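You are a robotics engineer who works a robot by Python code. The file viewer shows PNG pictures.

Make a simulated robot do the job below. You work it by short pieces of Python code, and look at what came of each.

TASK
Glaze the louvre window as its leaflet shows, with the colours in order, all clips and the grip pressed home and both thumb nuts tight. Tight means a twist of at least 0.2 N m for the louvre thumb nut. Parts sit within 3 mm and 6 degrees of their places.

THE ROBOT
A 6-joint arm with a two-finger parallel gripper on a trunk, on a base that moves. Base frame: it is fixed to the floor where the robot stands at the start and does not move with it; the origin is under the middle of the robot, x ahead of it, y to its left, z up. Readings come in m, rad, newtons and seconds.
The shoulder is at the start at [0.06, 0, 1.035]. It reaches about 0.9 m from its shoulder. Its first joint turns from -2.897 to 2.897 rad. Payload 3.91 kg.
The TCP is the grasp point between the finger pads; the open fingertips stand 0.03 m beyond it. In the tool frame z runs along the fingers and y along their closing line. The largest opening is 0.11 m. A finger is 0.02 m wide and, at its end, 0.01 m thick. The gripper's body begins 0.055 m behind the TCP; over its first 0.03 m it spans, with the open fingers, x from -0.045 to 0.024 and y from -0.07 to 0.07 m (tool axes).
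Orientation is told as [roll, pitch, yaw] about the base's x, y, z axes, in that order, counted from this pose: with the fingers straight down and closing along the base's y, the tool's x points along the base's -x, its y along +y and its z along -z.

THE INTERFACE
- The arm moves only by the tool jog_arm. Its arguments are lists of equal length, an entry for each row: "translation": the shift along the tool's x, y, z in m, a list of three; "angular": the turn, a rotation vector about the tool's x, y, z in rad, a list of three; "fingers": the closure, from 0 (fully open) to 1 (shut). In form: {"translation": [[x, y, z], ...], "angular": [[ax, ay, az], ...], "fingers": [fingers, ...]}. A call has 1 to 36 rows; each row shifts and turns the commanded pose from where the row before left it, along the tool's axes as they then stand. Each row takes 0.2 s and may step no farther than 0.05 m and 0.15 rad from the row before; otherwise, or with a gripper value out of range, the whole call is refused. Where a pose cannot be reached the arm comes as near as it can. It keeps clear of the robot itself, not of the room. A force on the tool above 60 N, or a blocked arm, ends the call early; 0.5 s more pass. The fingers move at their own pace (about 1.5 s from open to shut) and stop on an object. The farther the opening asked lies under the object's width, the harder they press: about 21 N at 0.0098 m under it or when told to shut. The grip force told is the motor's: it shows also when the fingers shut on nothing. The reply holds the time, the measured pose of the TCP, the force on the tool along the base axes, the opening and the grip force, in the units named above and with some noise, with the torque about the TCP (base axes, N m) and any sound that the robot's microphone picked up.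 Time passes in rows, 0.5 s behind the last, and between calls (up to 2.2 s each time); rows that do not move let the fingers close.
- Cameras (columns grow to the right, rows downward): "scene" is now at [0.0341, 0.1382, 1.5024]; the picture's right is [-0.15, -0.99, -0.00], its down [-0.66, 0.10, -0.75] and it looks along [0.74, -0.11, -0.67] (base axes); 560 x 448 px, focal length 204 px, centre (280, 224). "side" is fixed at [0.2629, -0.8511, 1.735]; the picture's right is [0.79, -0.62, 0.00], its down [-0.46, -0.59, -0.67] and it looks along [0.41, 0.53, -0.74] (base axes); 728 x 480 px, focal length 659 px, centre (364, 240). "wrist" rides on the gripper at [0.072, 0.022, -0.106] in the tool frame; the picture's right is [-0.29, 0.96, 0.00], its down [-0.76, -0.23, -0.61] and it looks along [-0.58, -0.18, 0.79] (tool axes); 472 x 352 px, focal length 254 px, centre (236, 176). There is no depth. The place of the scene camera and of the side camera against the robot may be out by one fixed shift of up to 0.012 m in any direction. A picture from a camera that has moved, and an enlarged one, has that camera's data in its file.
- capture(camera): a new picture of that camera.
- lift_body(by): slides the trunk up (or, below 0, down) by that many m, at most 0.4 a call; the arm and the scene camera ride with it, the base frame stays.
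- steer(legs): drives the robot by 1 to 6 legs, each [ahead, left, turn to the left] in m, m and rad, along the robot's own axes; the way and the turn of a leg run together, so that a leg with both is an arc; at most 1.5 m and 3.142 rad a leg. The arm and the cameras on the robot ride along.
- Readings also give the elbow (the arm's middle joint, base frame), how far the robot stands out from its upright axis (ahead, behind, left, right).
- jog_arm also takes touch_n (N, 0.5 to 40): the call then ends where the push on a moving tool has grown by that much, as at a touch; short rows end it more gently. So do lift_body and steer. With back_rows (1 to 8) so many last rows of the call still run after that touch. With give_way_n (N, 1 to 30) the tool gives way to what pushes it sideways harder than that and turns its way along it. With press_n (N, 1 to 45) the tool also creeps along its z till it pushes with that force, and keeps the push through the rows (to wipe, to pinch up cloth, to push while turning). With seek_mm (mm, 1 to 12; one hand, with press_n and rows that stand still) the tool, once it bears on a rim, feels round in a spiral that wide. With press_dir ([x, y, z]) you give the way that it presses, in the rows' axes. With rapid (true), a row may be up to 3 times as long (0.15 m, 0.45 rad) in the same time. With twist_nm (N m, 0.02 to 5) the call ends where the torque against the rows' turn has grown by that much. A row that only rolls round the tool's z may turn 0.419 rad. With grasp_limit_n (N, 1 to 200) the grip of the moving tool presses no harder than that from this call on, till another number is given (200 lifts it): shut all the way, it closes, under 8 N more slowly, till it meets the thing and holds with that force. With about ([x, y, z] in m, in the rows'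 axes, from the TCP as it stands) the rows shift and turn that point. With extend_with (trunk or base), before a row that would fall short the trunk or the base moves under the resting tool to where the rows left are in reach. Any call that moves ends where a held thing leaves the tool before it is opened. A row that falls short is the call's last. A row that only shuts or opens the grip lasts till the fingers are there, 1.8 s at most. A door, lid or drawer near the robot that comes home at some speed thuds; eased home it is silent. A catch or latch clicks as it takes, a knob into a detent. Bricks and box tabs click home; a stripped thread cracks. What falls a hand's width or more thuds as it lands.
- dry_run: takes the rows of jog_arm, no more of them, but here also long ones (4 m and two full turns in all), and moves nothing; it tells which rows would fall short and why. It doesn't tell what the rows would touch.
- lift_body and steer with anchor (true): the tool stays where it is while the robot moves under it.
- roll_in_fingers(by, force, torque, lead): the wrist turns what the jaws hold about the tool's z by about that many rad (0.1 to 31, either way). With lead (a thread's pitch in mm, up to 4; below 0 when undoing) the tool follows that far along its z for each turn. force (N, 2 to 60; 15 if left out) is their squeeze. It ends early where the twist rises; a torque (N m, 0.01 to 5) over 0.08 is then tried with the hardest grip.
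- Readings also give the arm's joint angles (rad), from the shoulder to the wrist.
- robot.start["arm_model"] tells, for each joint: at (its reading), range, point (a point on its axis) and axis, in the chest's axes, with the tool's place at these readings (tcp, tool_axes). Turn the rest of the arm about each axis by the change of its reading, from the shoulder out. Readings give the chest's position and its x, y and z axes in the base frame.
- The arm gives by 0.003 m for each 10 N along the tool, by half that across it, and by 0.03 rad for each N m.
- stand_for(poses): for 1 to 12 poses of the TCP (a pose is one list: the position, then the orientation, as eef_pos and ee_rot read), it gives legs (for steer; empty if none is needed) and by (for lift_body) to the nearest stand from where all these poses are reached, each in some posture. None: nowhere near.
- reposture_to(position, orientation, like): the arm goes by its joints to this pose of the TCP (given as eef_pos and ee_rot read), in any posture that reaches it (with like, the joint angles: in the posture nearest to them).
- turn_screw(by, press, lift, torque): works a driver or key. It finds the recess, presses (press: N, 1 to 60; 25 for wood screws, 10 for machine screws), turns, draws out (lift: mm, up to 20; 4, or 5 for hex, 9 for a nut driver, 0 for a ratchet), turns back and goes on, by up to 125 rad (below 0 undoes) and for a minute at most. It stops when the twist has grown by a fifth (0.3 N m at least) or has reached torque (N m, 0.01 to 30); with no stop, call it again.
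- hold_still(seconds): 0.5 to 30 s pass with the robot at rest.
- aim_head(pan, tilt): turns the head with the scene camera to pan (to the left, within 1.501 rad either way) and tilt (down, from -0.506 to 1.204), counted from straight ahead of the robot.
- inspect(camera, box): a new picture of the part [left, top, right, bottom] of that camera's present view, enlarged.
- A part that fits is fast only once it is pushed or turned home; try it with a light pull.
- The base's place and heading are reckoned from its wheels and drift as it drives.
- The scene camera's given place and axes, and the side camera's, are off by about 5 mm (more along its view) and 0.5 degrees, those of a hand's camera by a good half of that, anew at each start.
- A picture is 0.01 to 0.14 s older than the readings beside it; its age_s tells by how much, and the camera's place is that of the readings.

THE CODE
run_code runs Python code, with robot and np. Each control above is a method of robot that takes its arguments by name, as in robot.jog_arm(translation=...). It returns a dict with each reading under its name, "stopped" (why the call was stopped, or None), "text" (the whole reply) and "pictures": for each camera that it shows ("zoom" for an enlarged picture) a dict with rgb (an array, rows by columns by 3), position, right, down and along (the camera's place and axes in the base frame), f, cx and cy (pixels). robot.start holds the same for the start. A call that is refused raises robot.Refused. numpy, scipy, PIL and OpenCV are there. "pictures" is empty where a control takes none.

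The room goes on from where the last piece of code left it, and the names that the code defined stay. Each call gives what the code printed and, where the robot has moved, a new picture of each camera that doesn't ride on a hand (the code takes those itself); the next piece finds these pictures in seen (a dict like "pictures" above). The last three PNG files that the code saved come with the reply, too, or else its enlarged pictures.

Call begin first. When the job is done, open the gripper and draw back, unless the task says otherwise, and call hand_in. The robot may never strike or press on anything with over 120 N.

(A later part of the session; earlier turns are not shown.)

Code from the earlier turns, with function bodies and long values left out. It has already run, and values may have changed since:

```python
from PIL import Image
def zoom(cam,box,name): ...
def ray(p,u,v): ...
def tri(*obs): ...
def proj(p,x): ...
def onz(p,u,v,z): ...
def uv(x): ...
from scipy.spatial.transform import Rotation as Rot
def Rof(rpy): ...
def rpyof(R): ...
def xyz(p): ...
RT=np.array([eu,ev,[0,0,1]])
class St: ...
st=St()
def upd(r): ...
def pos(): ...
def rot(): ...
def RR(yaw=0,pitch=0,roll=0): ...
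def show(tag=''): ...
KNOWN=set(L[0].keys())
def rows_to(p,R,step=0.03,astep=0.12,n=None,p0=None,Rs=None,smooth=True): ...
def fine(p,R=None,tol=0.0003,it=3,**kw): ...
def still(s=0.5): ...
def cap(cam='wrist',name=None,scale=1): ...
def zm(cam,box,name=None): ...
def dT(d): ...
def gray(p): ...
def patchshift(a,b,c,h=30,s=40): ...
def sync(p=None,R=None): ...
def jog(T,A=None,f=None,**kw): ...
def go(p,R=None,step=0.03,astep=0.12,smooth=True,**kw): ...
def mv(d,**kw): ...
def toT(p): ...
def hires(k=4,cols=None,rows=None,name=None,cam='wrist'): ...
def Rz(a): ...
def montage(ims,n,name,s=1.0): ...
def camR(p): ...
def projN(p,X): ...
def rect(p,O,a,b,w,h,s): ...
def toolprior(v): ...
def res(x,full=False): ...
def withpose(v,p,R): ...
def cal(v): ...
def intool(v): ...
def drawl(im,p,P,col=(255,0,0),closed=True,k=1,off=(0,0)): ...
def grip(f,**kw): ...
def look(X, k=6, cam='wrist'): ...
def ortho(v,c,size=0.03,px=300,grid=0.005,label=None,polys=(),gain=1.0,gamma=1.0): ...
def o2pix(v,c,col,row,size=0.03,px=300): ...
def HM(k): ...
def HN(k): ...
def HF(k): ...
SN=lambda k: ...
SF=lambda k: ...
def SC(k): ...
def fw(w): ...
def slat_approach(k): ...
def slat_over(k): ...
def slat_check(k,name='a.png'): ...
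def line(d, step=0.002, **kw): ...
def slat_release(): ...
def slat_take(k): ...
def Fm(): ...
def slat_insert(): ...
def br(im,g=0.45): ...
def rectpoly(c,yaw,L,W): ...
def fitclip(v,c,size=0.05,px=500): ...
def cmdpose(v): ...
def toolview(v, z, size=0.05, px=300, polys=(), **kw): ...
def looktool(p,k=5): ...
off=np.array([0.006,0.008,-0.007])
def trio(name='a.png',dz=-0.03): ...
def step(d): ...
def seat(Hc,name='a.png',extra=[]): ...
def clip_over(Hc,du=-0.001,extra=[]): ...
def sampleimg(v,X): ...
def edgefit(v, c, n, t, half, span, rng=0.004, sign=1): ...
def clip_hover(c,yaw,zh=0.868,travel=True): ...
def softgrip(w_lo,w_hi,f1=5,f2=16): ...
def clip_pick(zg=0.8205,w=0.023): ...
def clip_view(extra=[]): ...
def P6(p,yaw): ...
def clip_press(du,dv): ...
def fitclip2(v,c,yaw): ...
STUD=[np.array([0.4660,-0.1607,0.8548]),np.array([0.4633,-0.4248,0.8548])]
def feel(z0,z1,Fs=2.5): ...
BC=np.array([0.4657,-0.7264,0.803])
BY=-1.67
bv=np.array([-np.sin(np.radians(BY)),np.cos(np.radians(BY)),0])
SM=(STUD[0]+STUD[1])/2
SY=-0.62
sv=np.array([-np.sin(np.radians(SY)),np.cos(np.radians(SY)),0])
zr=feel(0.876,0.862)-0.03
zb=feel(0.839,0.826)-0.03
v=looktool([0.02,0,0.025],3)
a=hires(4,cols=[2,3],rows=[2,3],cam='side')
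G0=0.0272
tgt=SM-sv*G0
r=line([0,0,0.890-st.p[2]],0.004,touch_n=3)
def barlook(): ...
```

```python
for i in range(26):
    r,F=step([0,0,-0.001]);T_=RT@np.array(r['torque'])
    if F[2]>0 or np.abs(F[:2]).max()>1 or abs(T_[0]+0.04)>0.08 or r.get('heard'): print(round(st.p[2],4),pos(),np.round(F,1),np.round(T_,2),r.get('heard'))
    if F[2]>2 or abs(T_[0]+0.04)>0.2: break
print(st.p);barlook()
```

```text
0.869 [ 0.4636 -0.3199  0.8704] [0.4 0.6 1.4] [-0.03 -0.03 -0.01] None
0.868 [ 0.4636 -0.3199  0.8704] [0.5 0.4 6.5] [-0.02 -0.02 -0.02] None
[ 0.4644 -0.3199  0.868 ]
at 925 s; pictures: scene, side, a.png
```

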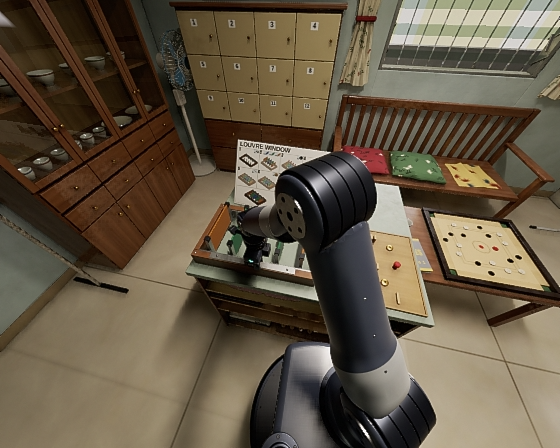

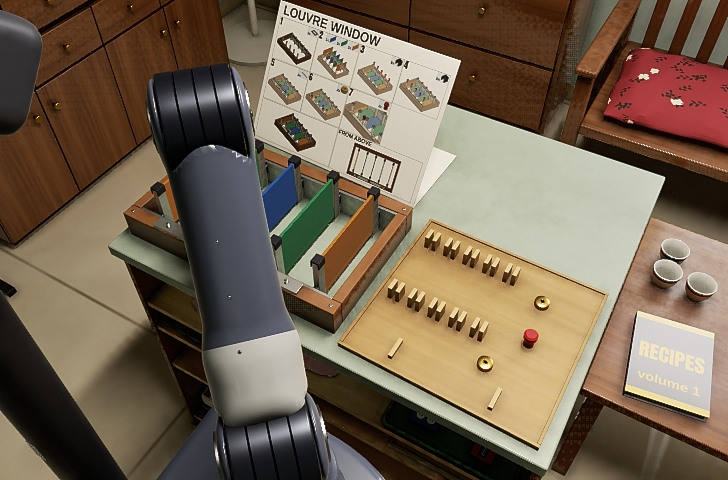

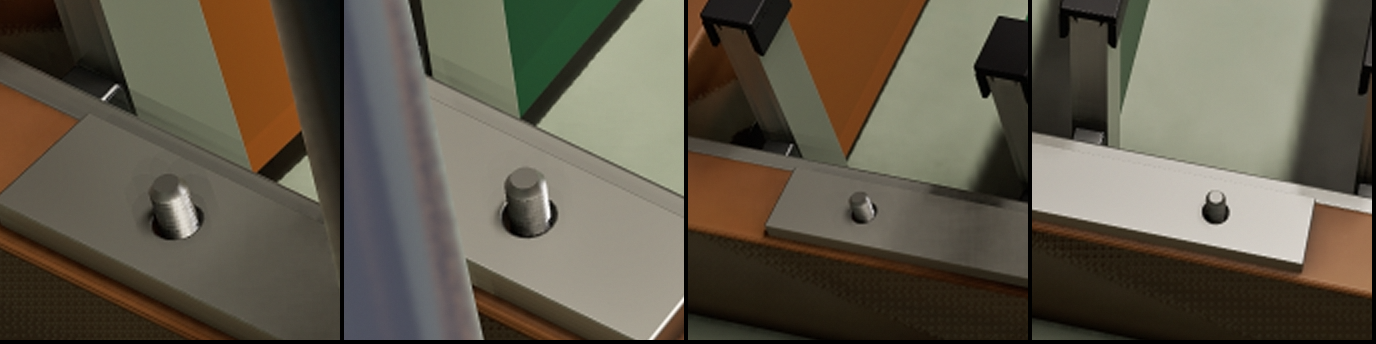

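```python
step([0,0,0.002]);grip(fw(0.029));go(np.r_[st.p[:2],0.96],step=0.012)
grip(fw(0.06))
NP=[np.array([0.514,-0.7765,0.799]),np.array([0.674,-0.815,0.799]),np.array([0.592,-0.824,0.815])]
go([0.52,-0.60,0.96],RR(0))
NV=[]
for s_ in NP:
    go(np.r_[s_[:2]+[0.035,-0.01],0.90],RR(0));sync();a=cmdpose(look(s_,5))
    go(np.r_[s_[:2]+[-0.04,-0.01],0.90],RR(0));b=cmdpose(look(s_,5))
    NV.append((a,b))
montage([ortho(vv[j],s_,size=0.05,px=400) for j in range(2) for s_,vv in zip(NP,NV)],3,'a.png')
```

```text
at 944 s; pictures: scene, side, a.png
```

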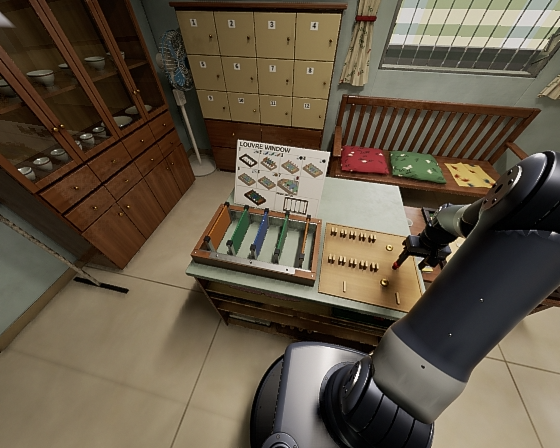

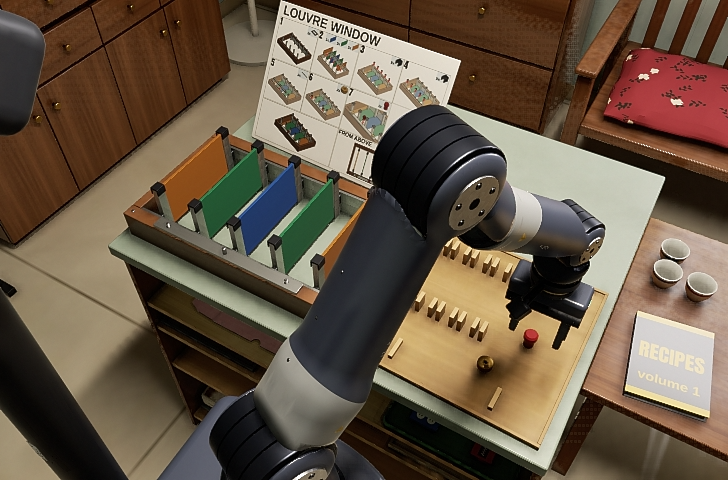

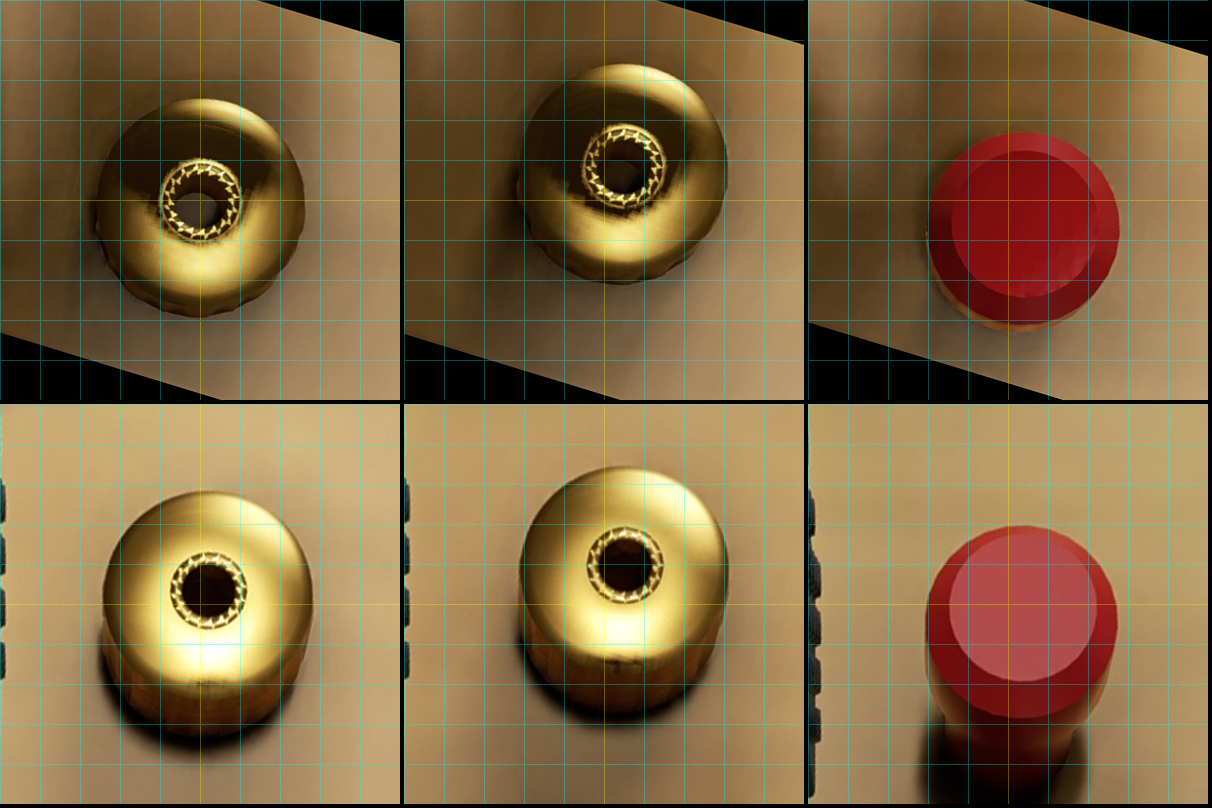

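```python
def circ(c,r,n=40): return np.array([c+r*np.array([np.cos(t),np.sin(t),0]) for t in np.linspace(0,2*np.pi,n,endpoint=False)])
ZN=0.7995
def nut_pick(c,zg=0.8205):
    go(np.r_[st.p[:2],max(st.p[2],0.93)]);grip(fw(0.036))
    go(np.r_[c[:2],0.90],RR(-90));sync()
    go(np.r_[c[:2],0.84],step=0.015)
    r=line([0,0,zg-st.p[2]],0.003,touch_n=3);assert not r['stopped']
    jog([[0,0,0]]*8,f=1.0,grasp_limit_n=5);show('centre1');assert 0.023<st.r['grip_width']<0.028
    grip(fw(0.034))
    go(st.p,RR(0),astep=0.14)
    softgrip(0.023,0.028,5,16)
    st.ztop=zg-ZN
    go(st.p+[0,0,0.03],step=0.01);go(np.r_[st.p[:2],0.96],step=0.025)
def nut_over(s_):
    go(np.r_[s_[:2],0.96],RR(0));sync()
    go(np.r_[s_[:2],0.935],step=0.01);show('over')
    v=looktool([0,0,0.05],4)
    O=np.zeros(3)
    montage([toolview(v,st.ztop,size=0.04,px=400,polys=[circ(O,0.013),circ(O,0.0045)],gamma=0.6),toolview(v,st.p[2]-s_[2],size=0.04,px=400,polys=[circ(O,0.002)],gamma=0.6)],2,'a.png')
nut_pick(np.array([0.5140,-0.7768,ZN]))
nut_over(STUD[0])
```

```text
centre1 p [ 0.514  -0.7777  0.8194] rpy [ -0.17  -0.11 -90.05] F [ 0.1  0.2 -0. ] T [-0.02 -0.03  0.  ] w 0.0257 gf 4.8 stop None {}
soft p [ 0.5141 -0.7776  0.8199] rpy [-0.06  0.    0.19] F [-0.3 -0.1  0.2] T [0.   0.01 0.  ] w 0.0251 gf 5.8 stop None {}
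firm p [ 0.5141 -0.7777  0.8199] rpy [-0.06  0.    0.19] F [-0.2 -0.1  0.4] T [-0.01  0.04  0.01] w 0.0246 gf 14.3 stop None {}
over p [ 0.4666 -0.1607  0.9348] rpy [-0.06  0.    0.19] F [-0.1 -1.1 -0.2] T [-0.03 -0.02 -0.01] w 0.0246 gf 14.1 stop None {}
at 973 s; pictures: scene, side, a.png
```

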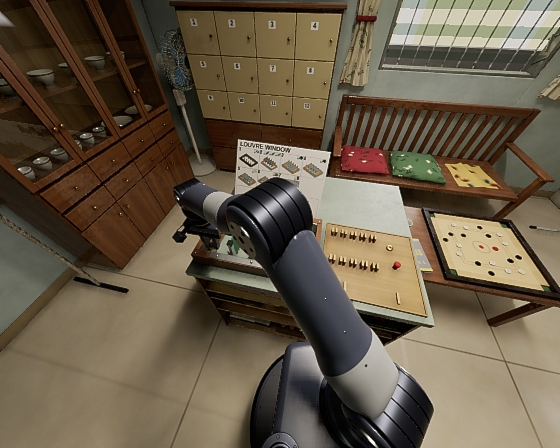

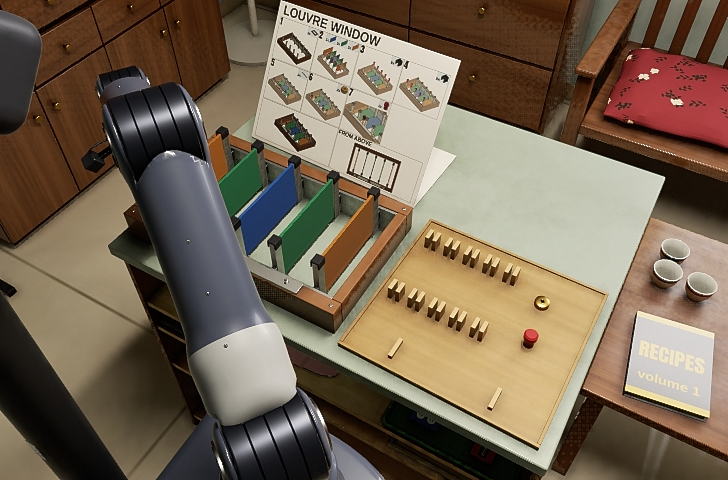

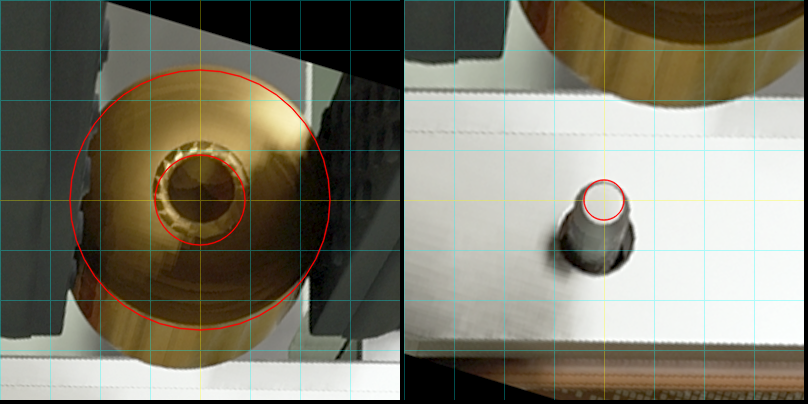

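```python
def roll(a,stepa=0.3,dz=0.0,**kw):
    n=int(np.ceil(abs(a)/stepa))
    return jog([[0,0,dz/n]]*n,[[0,0,a/n]]*n,**kw)
def nut_down():
    q7=st.r['joint angles'][6];roll(-2.75-q7,0.25);print(st.r['joint angles'])
    r=line([0,0,0.891-st.p[2]],0.004,touch_n=3);assert not r['stopped']
    for i in range(16):
        r,F=step([0,0,-0.0007]);print(round(st.p[2],4),pos(),np.round(F,1),r.get('heard'))
        if F[2]>2.5: break
        if np.abs(F[:2]).max()>1.2: line(np.r_[np.clip(F[:2]*0.0003,-0.0006,0.0006),0])
def studlook(s_,name='a.png'):
    ims=[]
    for cam in ['side','scene']:
        i=look(s_+off+[0,0,0.003],12,cam)['rgb'];ims.append(br(i[i.shape[0]//2-200:i.shape[0]//2+200,i.shape[1]//2-200:i.shape[1]//2+200],0.7))
    ims.append(toolview(looktool([0,0,0.025],5),st.ztop,size=0.04,px=400,polys=[circ(np.zeros(3),0.0045)],gamma=0.6))
    montage(ims,3,name)
nut_down();studlook(STUD[0])
```

```text
[-0.97, 0.915, 0.0, 0.995, 0.0, 1.234, -2.744]
0.8903 [ 0.466  -0.1618  0.8906] [ 0.3 -0.  -0.4] None
0.8896 [ 0.466  -0.1618  0.8907] [ 0.1 -0.1 -0.1] None
0.8889 [ 0.4652 -0.1622  0.8873] [-0.4 -0.  -0.6] None
0.8882 [ 0.4666 -0.1616  0.8892] [ 0.5 -0.1 -0.1] None
0.8875 [ 0.4665 -0.1597  0.8874] [-0.6 -0.1  0.1] None
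0.8868 [ 0.4674 -0.1611  0.8855] [-0.3 -0.2 -0.2] None
0.8861 [ 0.4665 -0.1613  0.8848] [ 0.2 -0.1 -0.6] None
0.8854 [ 0.4665 -0.1613  0.8848] [ 0.3 -0.2 -0.3] None
0.8847 [ 0.4661 -0.1606  0.8854] [0.6 0.4 0. ] None
0.884 [ 0.4661 -0.1606  0.8853] [0.4 0.3 0. ] None
0.8833 [ 0.4654 -0.161   0.883 ] [ 0.2 -0.1 -0.1] None
0.8826 [ 0.4658 -0.1609  0.8819] [ 0.9  0.7 -1. ] None
0.8819 [ 0.4658 -0.1609  0.8819] [ 1.2  0.9 -0.2] None
0.8812 [ 0.4658 -0.1609  0.8819] [-1.5 -0.2  2.3] None
0.8805 [ 0.4658 -0.1609  0.8819] [-0.1  1.1  2.1] None
0.8798 [ 0.4658 -0.1609  0.8819] [0.1 0.8 4.3] None
at 991 s; pictures: scene, side, a.png
```

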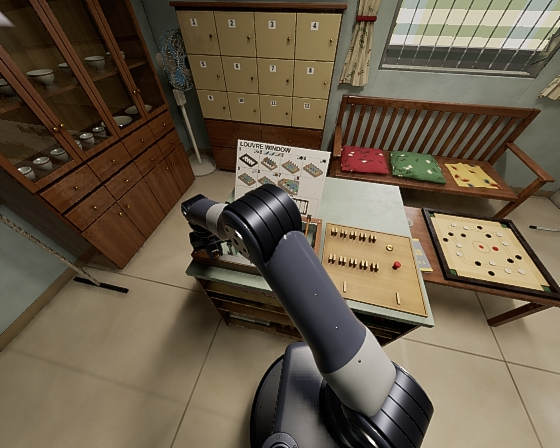

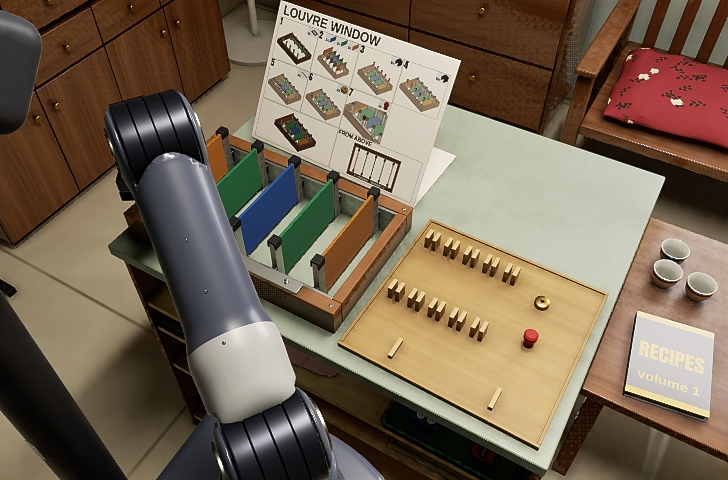

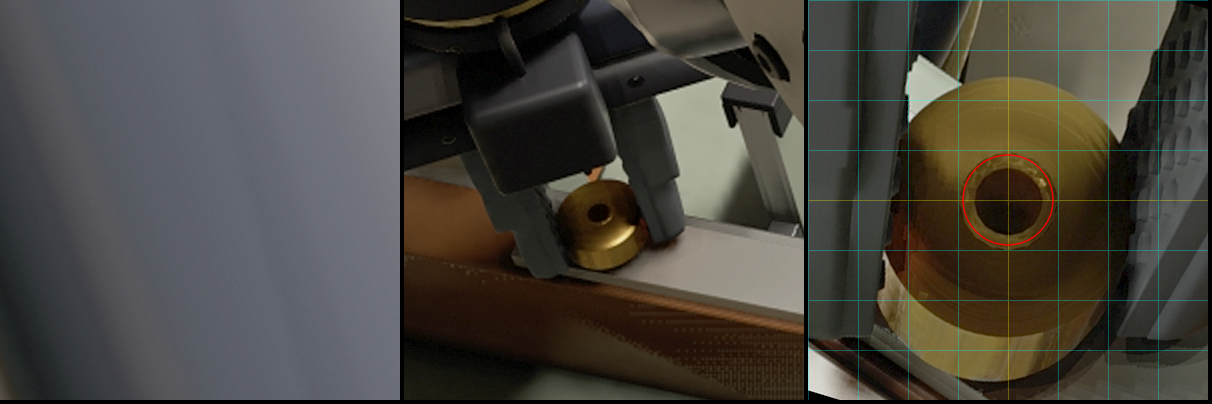

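```python
p_nut=st.p.copy()
for i in range(4):
    r=roll(1.38,0.2,dz=0.00015,twist_nm=0.15);print(r['stopped'],r.get('heard'));still(0.5);show()
    if r['stopped']: break
print(st.r['joint angles'],st.p)
studlook(STUD[0])
```

```text
None None
 p [ 0.4658 -0.1595  0.8813] rpy [ -0.17  -0.06 134.78] F [0.3 3.5 3.7] T [0.04 0.01 0.02] w 0.0243 gf 13.5 stop None {}
None None
 p [ 0.4665 -0.1593  0.8804] rpy [ 0.06 -0.23 55.42] F [3.3 1.9 3.8] T [-0.01 -0.13  0.06] w 0.0243 gf 13.7 stop None {}
None None
 p [ 0.4677 -0.1611  0.8808] rpy [  0.    -0.17 -23.36] F [3.  1.5 3.8] T [ 0.02 -0.03  0.01] w 0.0243 gf 13.2 stop None {}
None None
 p [ 0.4671 -0.1614  0.8805] rpy [   0.17    0.   -102.48] F [0.9 0.3 2.4] T [-0.02 -0.04 -0.01] w 0.0243 gf 13.6 stop None {}
[-0.97, 0.986, 0.0, 1.038, -0.002, 1.115, 2.773] [ 0.4656 -0.1608  0.8792]
at 1000 s; pictures: scene, side, a.png
```

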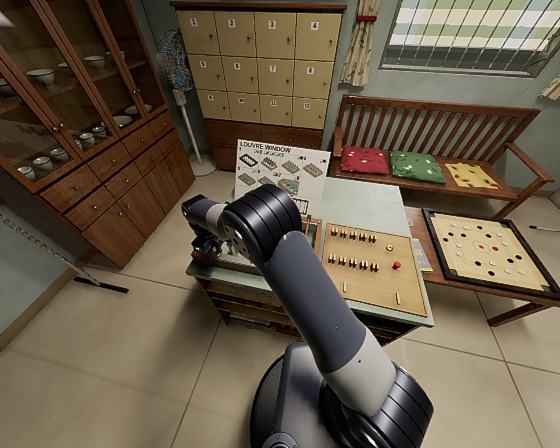

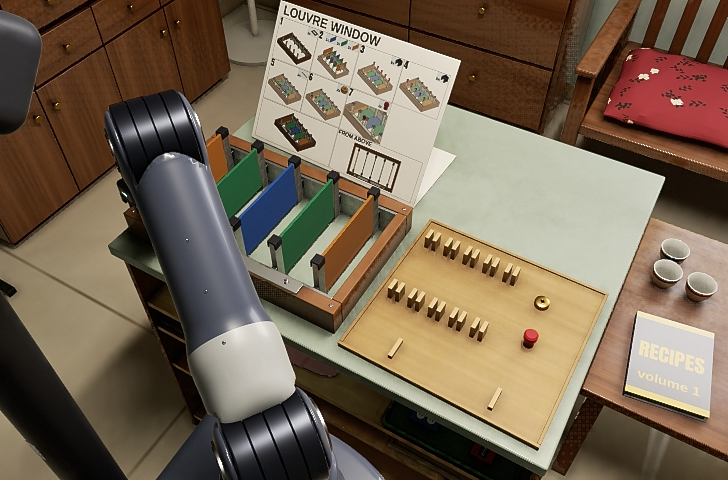

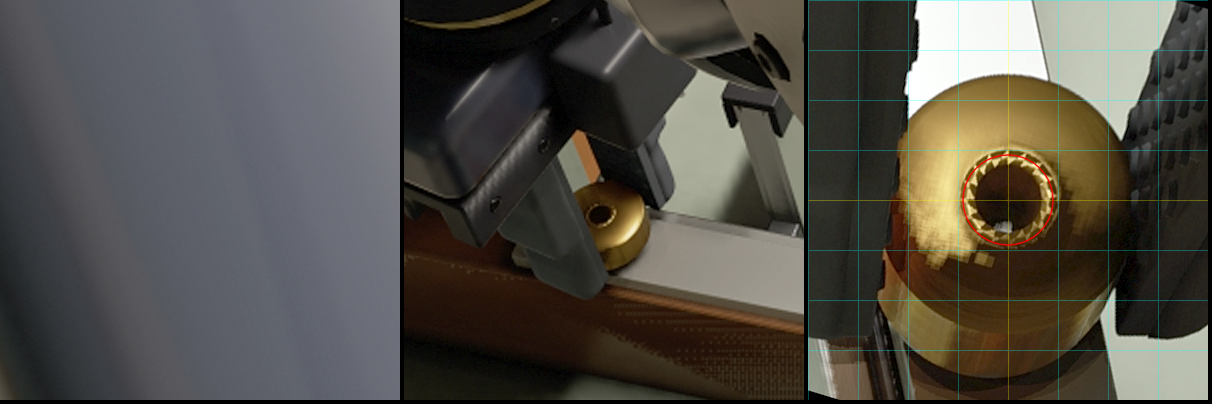

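```python
line([0.0005,0.0004,0])
z0=st.p[2]
for i in range(4):
    r,F=step([0,0,0.001]);print(round(st.p[2],4),pos(),np.round(F,1))
    if F[2]<-2: break
assert F[2]<-2
r,F=step([0,0,z0+0.0008-st.p[2]]);print(F)
r=upd(robot.roll_in_fingers(by=25,force=12,lead=1.0));print(r['text']);show()
```

```text
0.8802 [ 0.4671 -0.1613  0.8805] [ 2.1 -1.8  0.8]
0.8812 [ 0.4671 -0.1613  0.8805] [ 2.5 -1.8 -1.6]
0.8822 [ 0.4671 -0.1613  0.8805] [ 2.7 -1.1 -3.7]
[ 2.4763 -1.2644  0.66  ]
time: 1068.4
eef_pos: [0.4927, 0.0283, 0.8783]
ee_rot: [-0.004, 0.004, -1.236]
ft_force: [0.2, -0.9, -0.1]
mean force: [-0.15, -0.04, 0.11]
torque: [0.03, -0.02, -0.01]
grip_width: 0.0382
grip_force: 0.1
joint angles: [-0.969, 0.991, 0.0, 1.035, 0.007, 1.114, 2.601]
elbow: [0.435, -0.2573, 1.2613]
trunk travel left (down, up): [-0.475, 0.115]
robot x, y, heading: [0.3202, -0.5602, 0.397]
stands out: [0.445, 0.296, 0.575, 0.296]
chest position: [0.3214, -0.5612, 1.035]
chest axes: [[0.9218, 0.3877, -0.0006], [-0.3877, 0.9218, -0.0017], [-0.0001, 0.0018, 1.0]]
head pan, tilt: [0.201, 0.852]
fingers rolled: 18.675
strokes: 7
 p [ 0.4672 -0.1591  0.8783] rpy [ -0.23   0.23 -92.91] F [-0.2  0.   0.1] T [ 0.02 -0.03 -0.01] w 0.0382 gf 0.1 stop None {'fingers rolled': 18.675, 'strokes': 7}
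at 1068 s; pictures: scene, side
```

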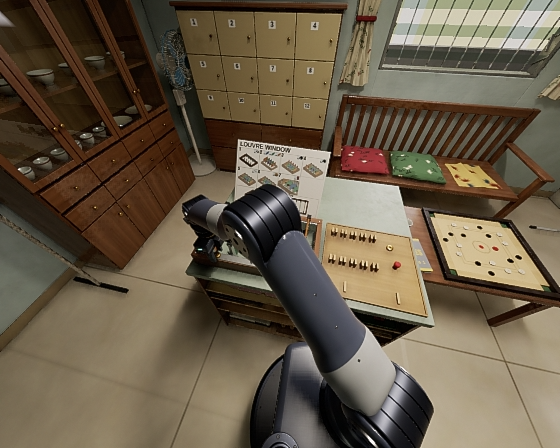

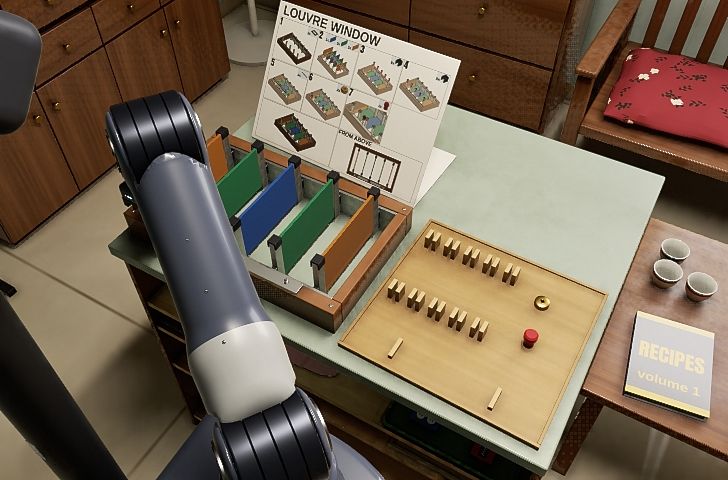

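```python
r=upd(robot.roll_in_fingers(by=12,force=12,lead=1.0));print({k:v for k,v in r.items() if k not in KNOWN},r['stopped']);show()
st.p=np.r_[st.p[:2],pos()[2]];st.R=rot();st.f=fw(r['grip_width'])
studlook(STUD[0])
```

```text
{'fingers rolled': 7.994, 'strokes': 9} it turns too hard, or the strokes slip, at about 0.35 N m
 p [ 0.4665 -0.1605  0.8781] rpy [ -0.11   0.63 -10.87] F [-0.1 -0.1 -0.3] T [ 0.02  0.01 -0.02] w 0.038 gf 0.0 stop it turns too hard, or the strokes slip, at about 0.35 N m {'fingers rolled': 7.994, 'strokes': 9}
at 1133 s; pictures: scene, side, a.png
```

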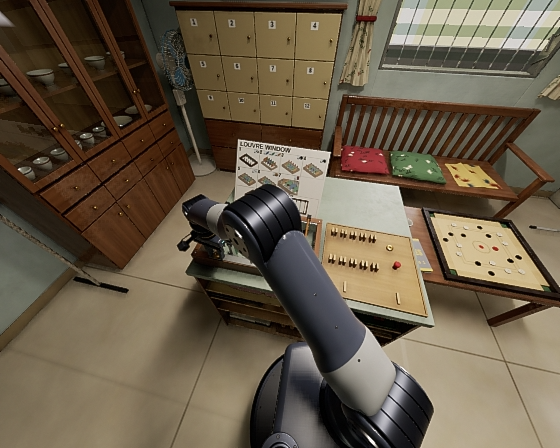

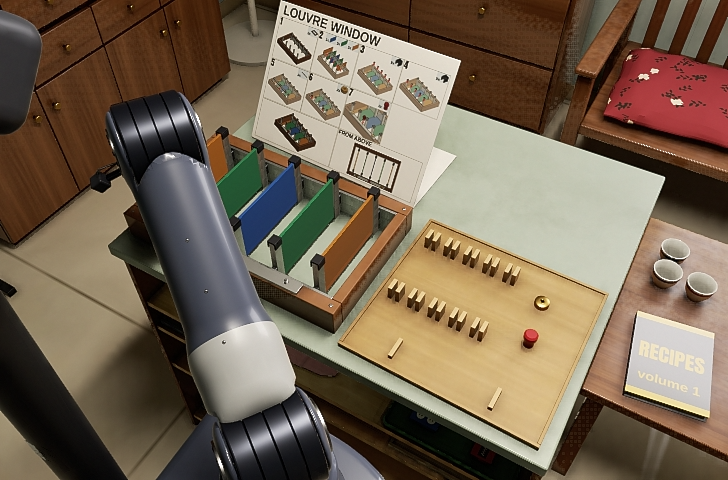

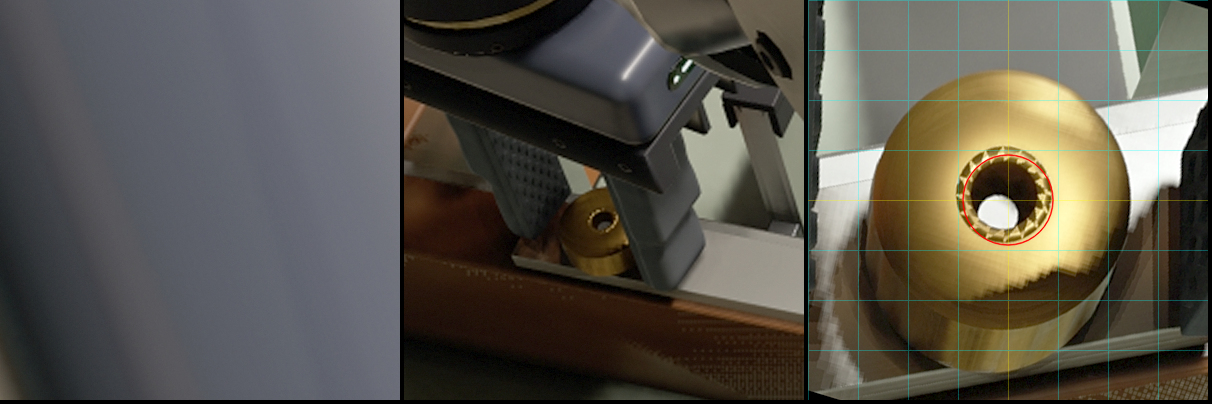

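```python
def Tz(n=4):
    return np.mean([ (RT@np.array(still(0.5)['torque']))[2] for i in range(n)])
def twist_check(target=0.30,maxa=0.5):
    softgrip(0.023,0.028,5,200)
    t0=Tz();print('zero',t0,st.r['joint angles'][6]);tot=0
    while tot<maxa:
        r=jog([[0,0,0]]*2,[[0,0,0.004 if tot<0.04 else 0.02],[0,0,0]]);tot+=0.004 if tot<0.04 else 0.02;t=Tz(2)
        print(round(tot,3),round(t,3),st.r['joint angles'][6],np.round(Fm(),1),r.get('heard'))
        if t>target: break
    t=Tz(4);print('held twist',t)
    return t
twist_check()
grip(fw(0.038));show()
```

```text
soft p [ 0.4668 -0.1603  0.8777] rpy [  0.17   0.34 -10.87] F [0.8 0.6 0. ] T [-0.01 -0.03  0.01] w 0.0248 gf 3.1 stop None {}
firm p [ 0.4668 -0.1603  0.8777] rpy [  0.17   0.34 -10.87] F [1.  1.5 0.3] T [0.03 0.03 0.  ] w 0.0241 gf 19.7 stop None {}
zero -0.0125 1.166
0.004 0.01 1.166 [ 0.9  1.1 -0.4] None
0.008 0.12 1.173 [0.8 1.3 0.2] None
0.012 0.065 1.175 [3.7 2.5 0.3] None
0.016 0.12 1.18 [ 1.   1.6 -0.1] None
0.02 0.065 1.182 [0.9 1.6 0.2] None
0.024 0.105 1.187 [ 1.   1.1 -0.4] None
0.028 0.12 1.192 [ 0.6  1.5 -0.1] None
0.032 0.075 1.194 [ 1.   1.4 -0.3] None
0.036 0.14 1.199 [1.  1.5 0.2] None
0.04 0.14 1.204 [1.3 1.6 0.3] None
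0.06 0.15 1.223 [-2.6  0.3  0.2] None
0.08 0.2 1.244 [ 1.2  1.8 -0.1] None
0.1 0.185 1.262 [ 0.9  1.9 -0. ] None
0.12 0.19 1.281 [0.5 1.7 0.1] None
0.14 0.15 1.304 [0.7 1.6 2.4] None
0.16 0.165 1.323 [1.  1.4 2.5] None
0.18 0.19 1.344 [1.  1.6 0. ] None
0.2 0.135 1.365 [0.6 1.9 0.2] None
0.22 0.165 1.386 [0.7 1.3 0.4] None
0.24 0.14 1.407 [-2.   0.4 -0.1] None
0.26 0.115 1.422 [-2.5  0.6  0. ] None
0.28 0.13 1.438 [0.8 1.3 0.1] None
0.3 0.125 1.461 [0.6 1.5 0.1] None
0.32 0.09 1.484 [-1.7  1.2 -0.1] None
0.34 0.105 1.506 [ 0.7  1.2 -3.2] None
0.36 0.125 1.524 [0.6 1.1 0. ] None
0.38 0.11 1.546 [0.5 1.5 0.1] None
0.4 0.125 1.56 [0.7 1.6 0.2] None
0.42 0.105 1.583 [0.5 1.6 0. ] None
0.44 0.085 1.602 [ 0.6  1.3 -0.4] None
0.46 0.115 1.621 [0.4 1.8 0.2] None
0.48 0.085 1.646 [1.  1.6 0.1] None
0.5 0.07 1.658 [ 0.7  3.3 -0.2] None
held twist 0.065
 p [ 0.4652 -0.1605  0.878 ] rpy [ -0.29   0.63 -39.51] F [ 0.1  0.4 -0.3] T [0.04 0.01 0.01] w 0.037 gf 0.1 stop None {}
at 1193 s; pictures: scene, side
```

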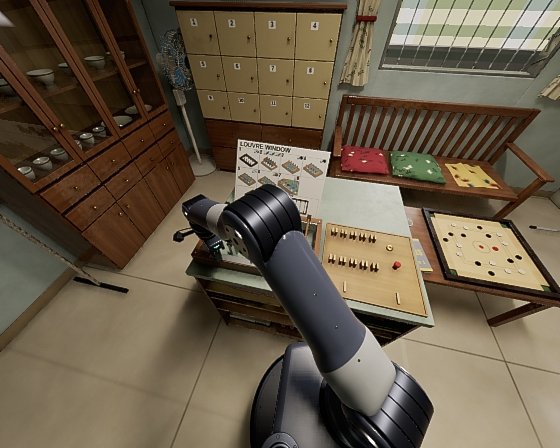

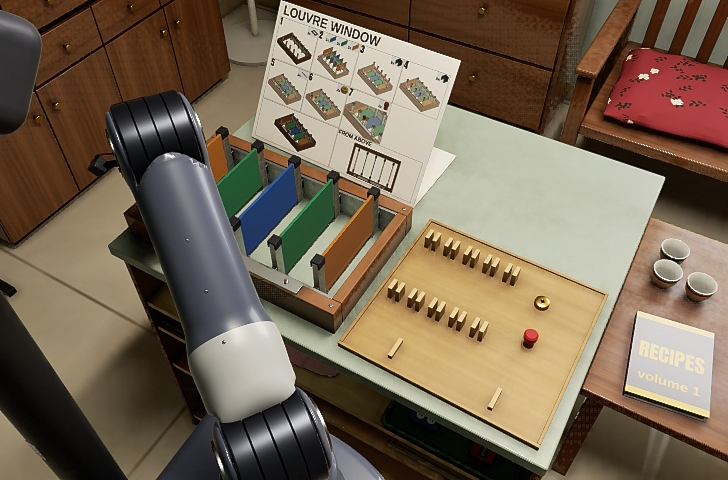

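```python
pA=st.p.copy();RA=st.R.copy()
def nutpic(): return toolview(looktool([0,0,0.021],8),0.021,size=0.016,px=400,grid=0,gamma=0.7)
ims=[nutpic()]
for tw in [0.22,0.3]:
    softgrip(0.023,0.028,5,200)
    q0=st.r['joint angles'][6]
    r=roll(0.6,0.06,twist_nm=tw);print(tw,r['stopped'],r.get('heard'),'turned',r['joint angles'][6]-q0,RT@np.array(r['torque']),r['grip_width'],r['grip_force'])
    st.R=RA@Rot.from_rotvec([0,0,r['joint angles'][6]-q0]).as_matrix();st.p=pA.copy()
    grip(fw(0.038));go(pA,RA);ims.append(nutpic());show()
montage(ims,3,'a.png')
```

```text
soft p [ 0.4664 -0.1602  0.8777] rpy [ -0.17   0.11 -39.74] F [ 0.9  0.8 -0.2] T [ 0.01 -0.04 -0.01] w 0.0258 gf 5.4 stop None {}
firm p [ 0.4664 -0.1602  0.8777] rpy [ -0.17   0.11 -39.74] F [1.3 1.6 0. ] T [ 0.01  0.01 -0.02] w 0.0252 gf 19.8 stop None {}
0.22 stopped in row 6: the torque grew by the amount asked; the commanded pose is now the measured one None turned 0.26900000000000013 [ 0.0594 -0.0133 -0.14  ] 0.0243 18.6
 p [ 0.4666 -0.1601  0.8776] rpy [  0.23   0.11 -39.17] F [-0.1  0.6 -0.2] T [0.05 0.02 0.04] w 0.0375 gf 0.0 stop None {}
soft p [ 0.4663 -0.1602  0.8776] rpy [ -0.06  -0.06 -39.06] F [0.6 0.7 0.1] T [ 0.03 -0.01  0.03] w 0.0255 gf 5.2 stop None {}
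firm p [ 0.4663 -0.1602  0.8776] rpy [ -0.06  -0.06 -39.06] F [1.1 1.5 0.2] T [ 0.02 -0.05 -0.02] w 0.0251 gf 20.4 stop None {}
0.3 None None turned 0.597 [0.0428 0.0258 0.15  ] 0.0253 20.0
 p [ 0.4649 -0.1601  0.878 ] rpy [ -0.06  -0.06 -39.51] F [ 0.8  0.6 -0.2] T [-0.02 -0.03 -0.01] w 0.0373 gf 0.1 stop None {}
at 1210 s; pictures: scene, side, a.png
```

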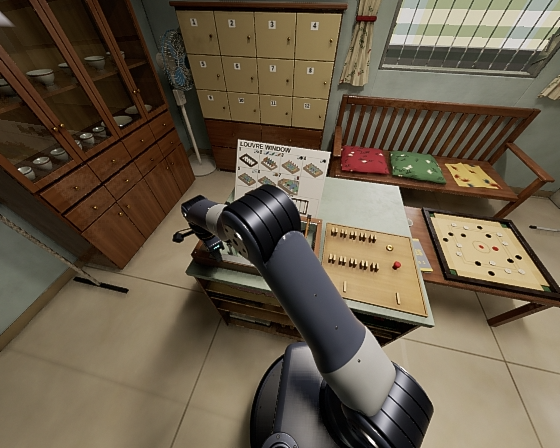

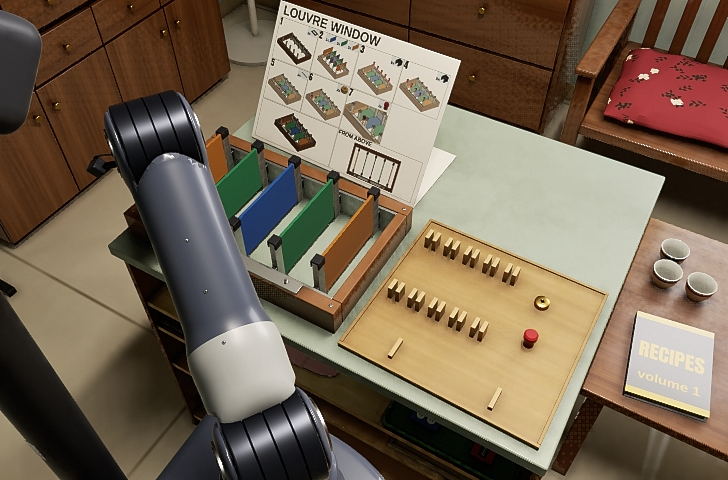

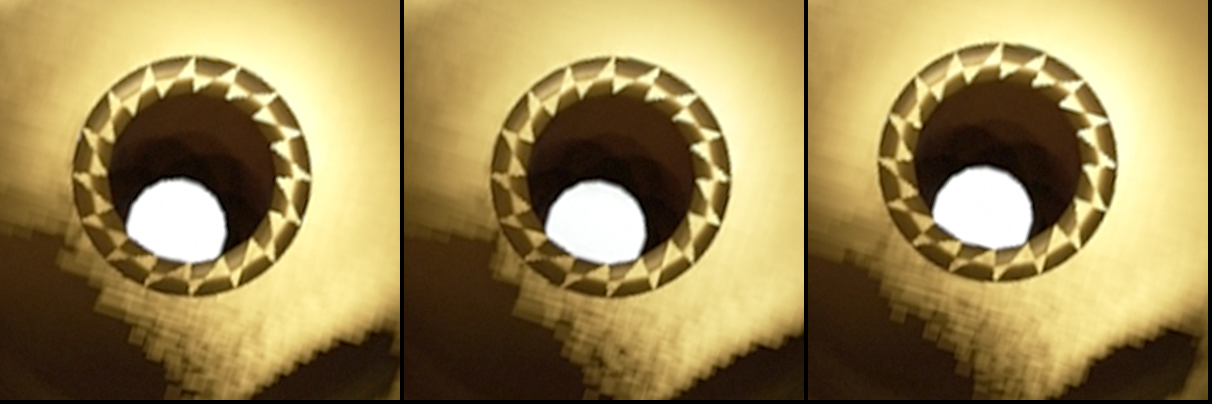

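```python
r=upd(robot.roll_in_fingers(by=2,force=60,torque=0.28,lead=1.0));print({k:v for k,v in r.items() if k not in KNOWN},r['stopped']);show()
st.f=fw(0.038);st.p=pos();st.R=rot();sync(pA,RA);ims=[ims[-1],nutpic()]
for tw in [0.25,0.27]:
    softgrip(0.023,0.028,5,200)
    q0=st.r['joint angles'][6]
    r=roll(1.08,0.03,twist_nm=tw);print(tw,r['stopped'],r.get('heard'),'turned',r['joint angles'][6]-q0,RT@np.array(r['torque']),r['grip_width'],r['grip_force'])
    st.R=RA@Rot.from_rotvec([0,0,r['joint angles'][6]-q0]).as_matrix();st.p=pA.copy()
    grip(fw(0.038));go(pA,RA);sync();ims.append(nutpic())
montage(ims,4,'a.png',0.8)
```

```text
{'fingers rolled': 0.663, 'strokes': 2} the twist at the wrist rose to the torque asked for
 p [ 0.4665 -0.16    0.8778] rpy [ -0.17   0.06 -94.63] F [ 0.   0.  -0.1] T [ 0.02 -0.02 -0.01] w 0.0394 gf 0.1 stop the twist at the wrist rose to the torque asked for {'fingers rolled': 0.663, 'strokes': 2}
soft p [ 0.4654 -0.1589  0.8785] rpy [ -0.29   0.46 -39.46] F [ 0.5  0.8 -0. ] T [ 0.04 -0.05  0.  ] w 0.0258 gf 3.2 stop None {}
firm p [ 0.4655 -0.1588  0.8785] rpy [ -0.29   0.46 -39.46] F [1.4 1.7 0. ] T [-0.01 -0.05 -0.03] w 0.0252 gf 20.0 stop None {}
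Traceback (most recent call last):
  File "code77", line 7, in <module>
    r=roll(1.08,0.03,twist_nm=tw);print(tw,r['stopped'],r.get('heard'),'turned',r['joint angles'][6]-q0,RT@np.array(r['torque']),r['grip_width'],r['grip_force'])
  File "code71", line 4, in roll
    return jog([[0,0,dz/n]]*n,[[0,0,a/n]]*n,**kw)
  File "code15", line 14, in jog
    r=upd(robot.jog_arm(translation=[list(map(float,t)) for t in T],angular=[list(map(float,a)) for a in A],fingers=[float(st.f)]*len(T),**kw))
          ~~~~~~~~~~~~~^^^^^^^^^^^^^^^^^^^^^^^^^^^^^^^^^^^^^^^^^^^^^^^^^^^^^^^^^^^^^^^^^^^^^^^^^^^^^^^^^^^^^^^^^^^^^^^^^^^^^^^^^^^^^^^^^^^^^^^
Refused: translation must be a list of 1 to 36 entries
at 1228 s; pictures: scene, side, 1485_zoom.png
```

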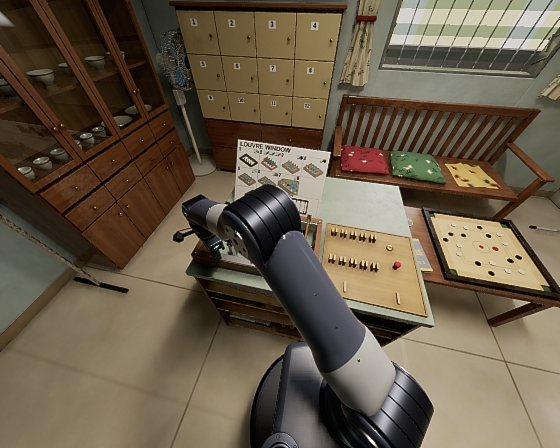

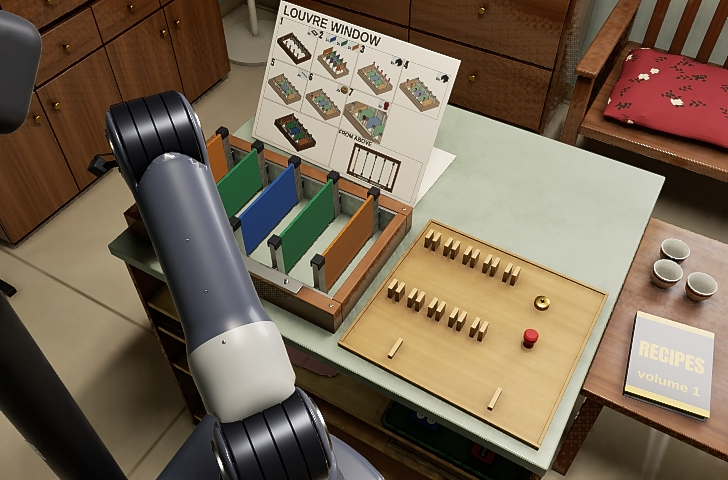

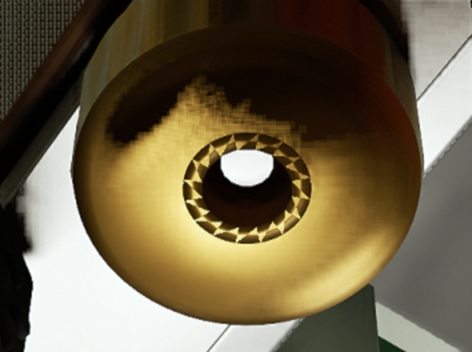

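```python
def twist_test(tw,grip_first=True):
    if grip_first: softgrip(0.023,0.028,5,200)
    q0=st.r['joint angles'][6]
    r=roll(1.0,0.04,twist_nm=tw);print(tw,r['stopped'],r.get('heard'),'turned',round(r['joint angles'][6]-q0,3),r['grip_width'],r['grip_force'])
    st.R=RA@Rot.from_rotvec([0,0,r['joint angles'][6]-q0]).as_matrix();st.p=pA.copy()
    grip(fw(0.038));go(pA,RA);sync();return nutpic()
ims.append(twist_test(0.25,False))
montage(ims,3,'a.png',0.8)
```

```text
0.25 stopped in row 10: the torque grew by the amount asked; the commanded pose is now the measured one None turned 0.342 0.0244 18.2
at 1234 s; pictures: scene, side, a.png
```

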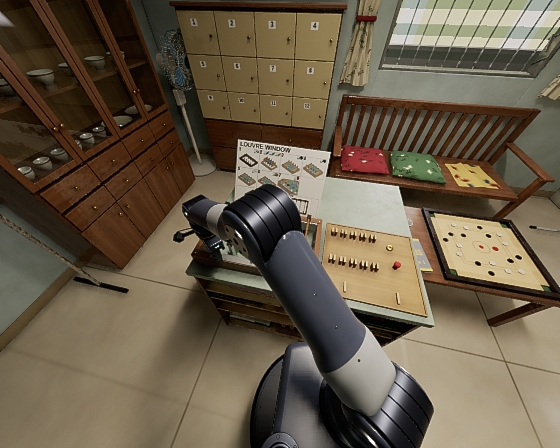

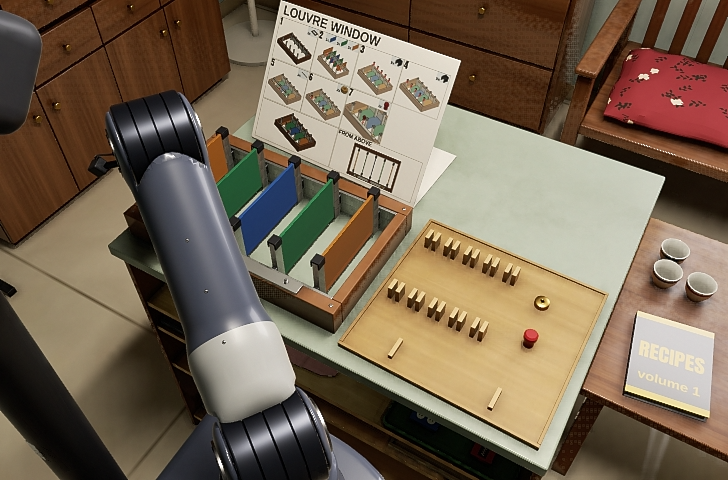

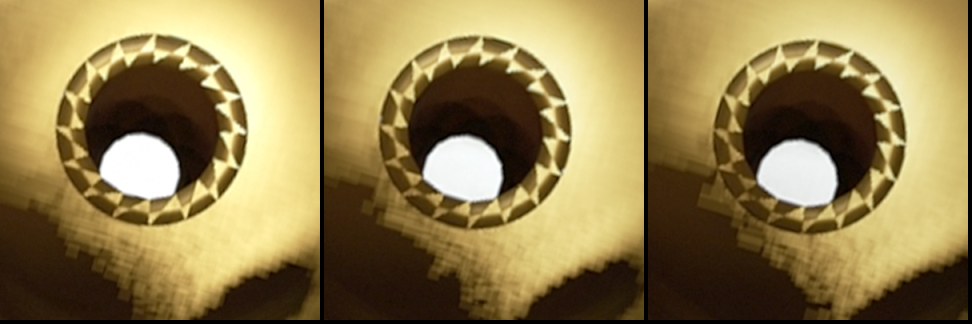

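```python
r=upd(robot.roll_in_fingers(by=2,force=60,torque=0.32,lead=1.0));print({k:v for k,v in r.items() if k not in KNOWN},r['stopped']);show()
st.f=fw(0.038);st.p=pos();st.R=rot();sync(pA,RA);ims=[ims[-1],nutpic()]
montage(ims,2,'b.png',0.8)
go(np.r_[st.p[:2],0.96],step=0.012)
go(st.p,RR(0))
nut_pick(np.array([0.6782,-0.8172,ZN]))
nut_over(STUD[1])
```

```text
{'fingers rolled': 2.007, 'strokes': 3} None
 p [ 0.4666 -0.16    0.8782] rpy [  0.4    0.34 -32.64] F [-0.  -0.1 -0.1] T [ 0.02 -0.03 -0.01] w 0.04 gf 0.0 stop None {'fingers rolled': 2.007, 'strokes': 3}
centre1 p [ 0.6783 -0.8172  0.8211] rpy [ -0.11   0.11 -90.11] F [-0.1 -0.1  0.1] T [-0.04 -0.03  0.  ] w 0.0255 gf 5.8 stop None {}
soft p [ 0.677  -0.8189  0.82  ] rpy [0.06 0.11 0.13] F [0.1 0.5 1.6] T [ 0.04 -0.02  0.  ] w 0.0249 gf 5.7 stop None {}
firm p [ 0.6771 -0.8189  0.82  ] rpy [0.06 0.23 0.13] F [-1.2  0.4  2.6] T [0.   0.03 0.  ] w 0.0244 gf 14.2 stop None {}
over p [ 0.4642 -0.4248  0.9354] rpy [0.06 0.11 0.13] F [ 0.3 -0.  -0.7] T [ 0.02  0.03 -0.01] w 0.0244 gf 14.0 stop None {}
at 1292 s; pictures: scene, side, b.png, a.png
```

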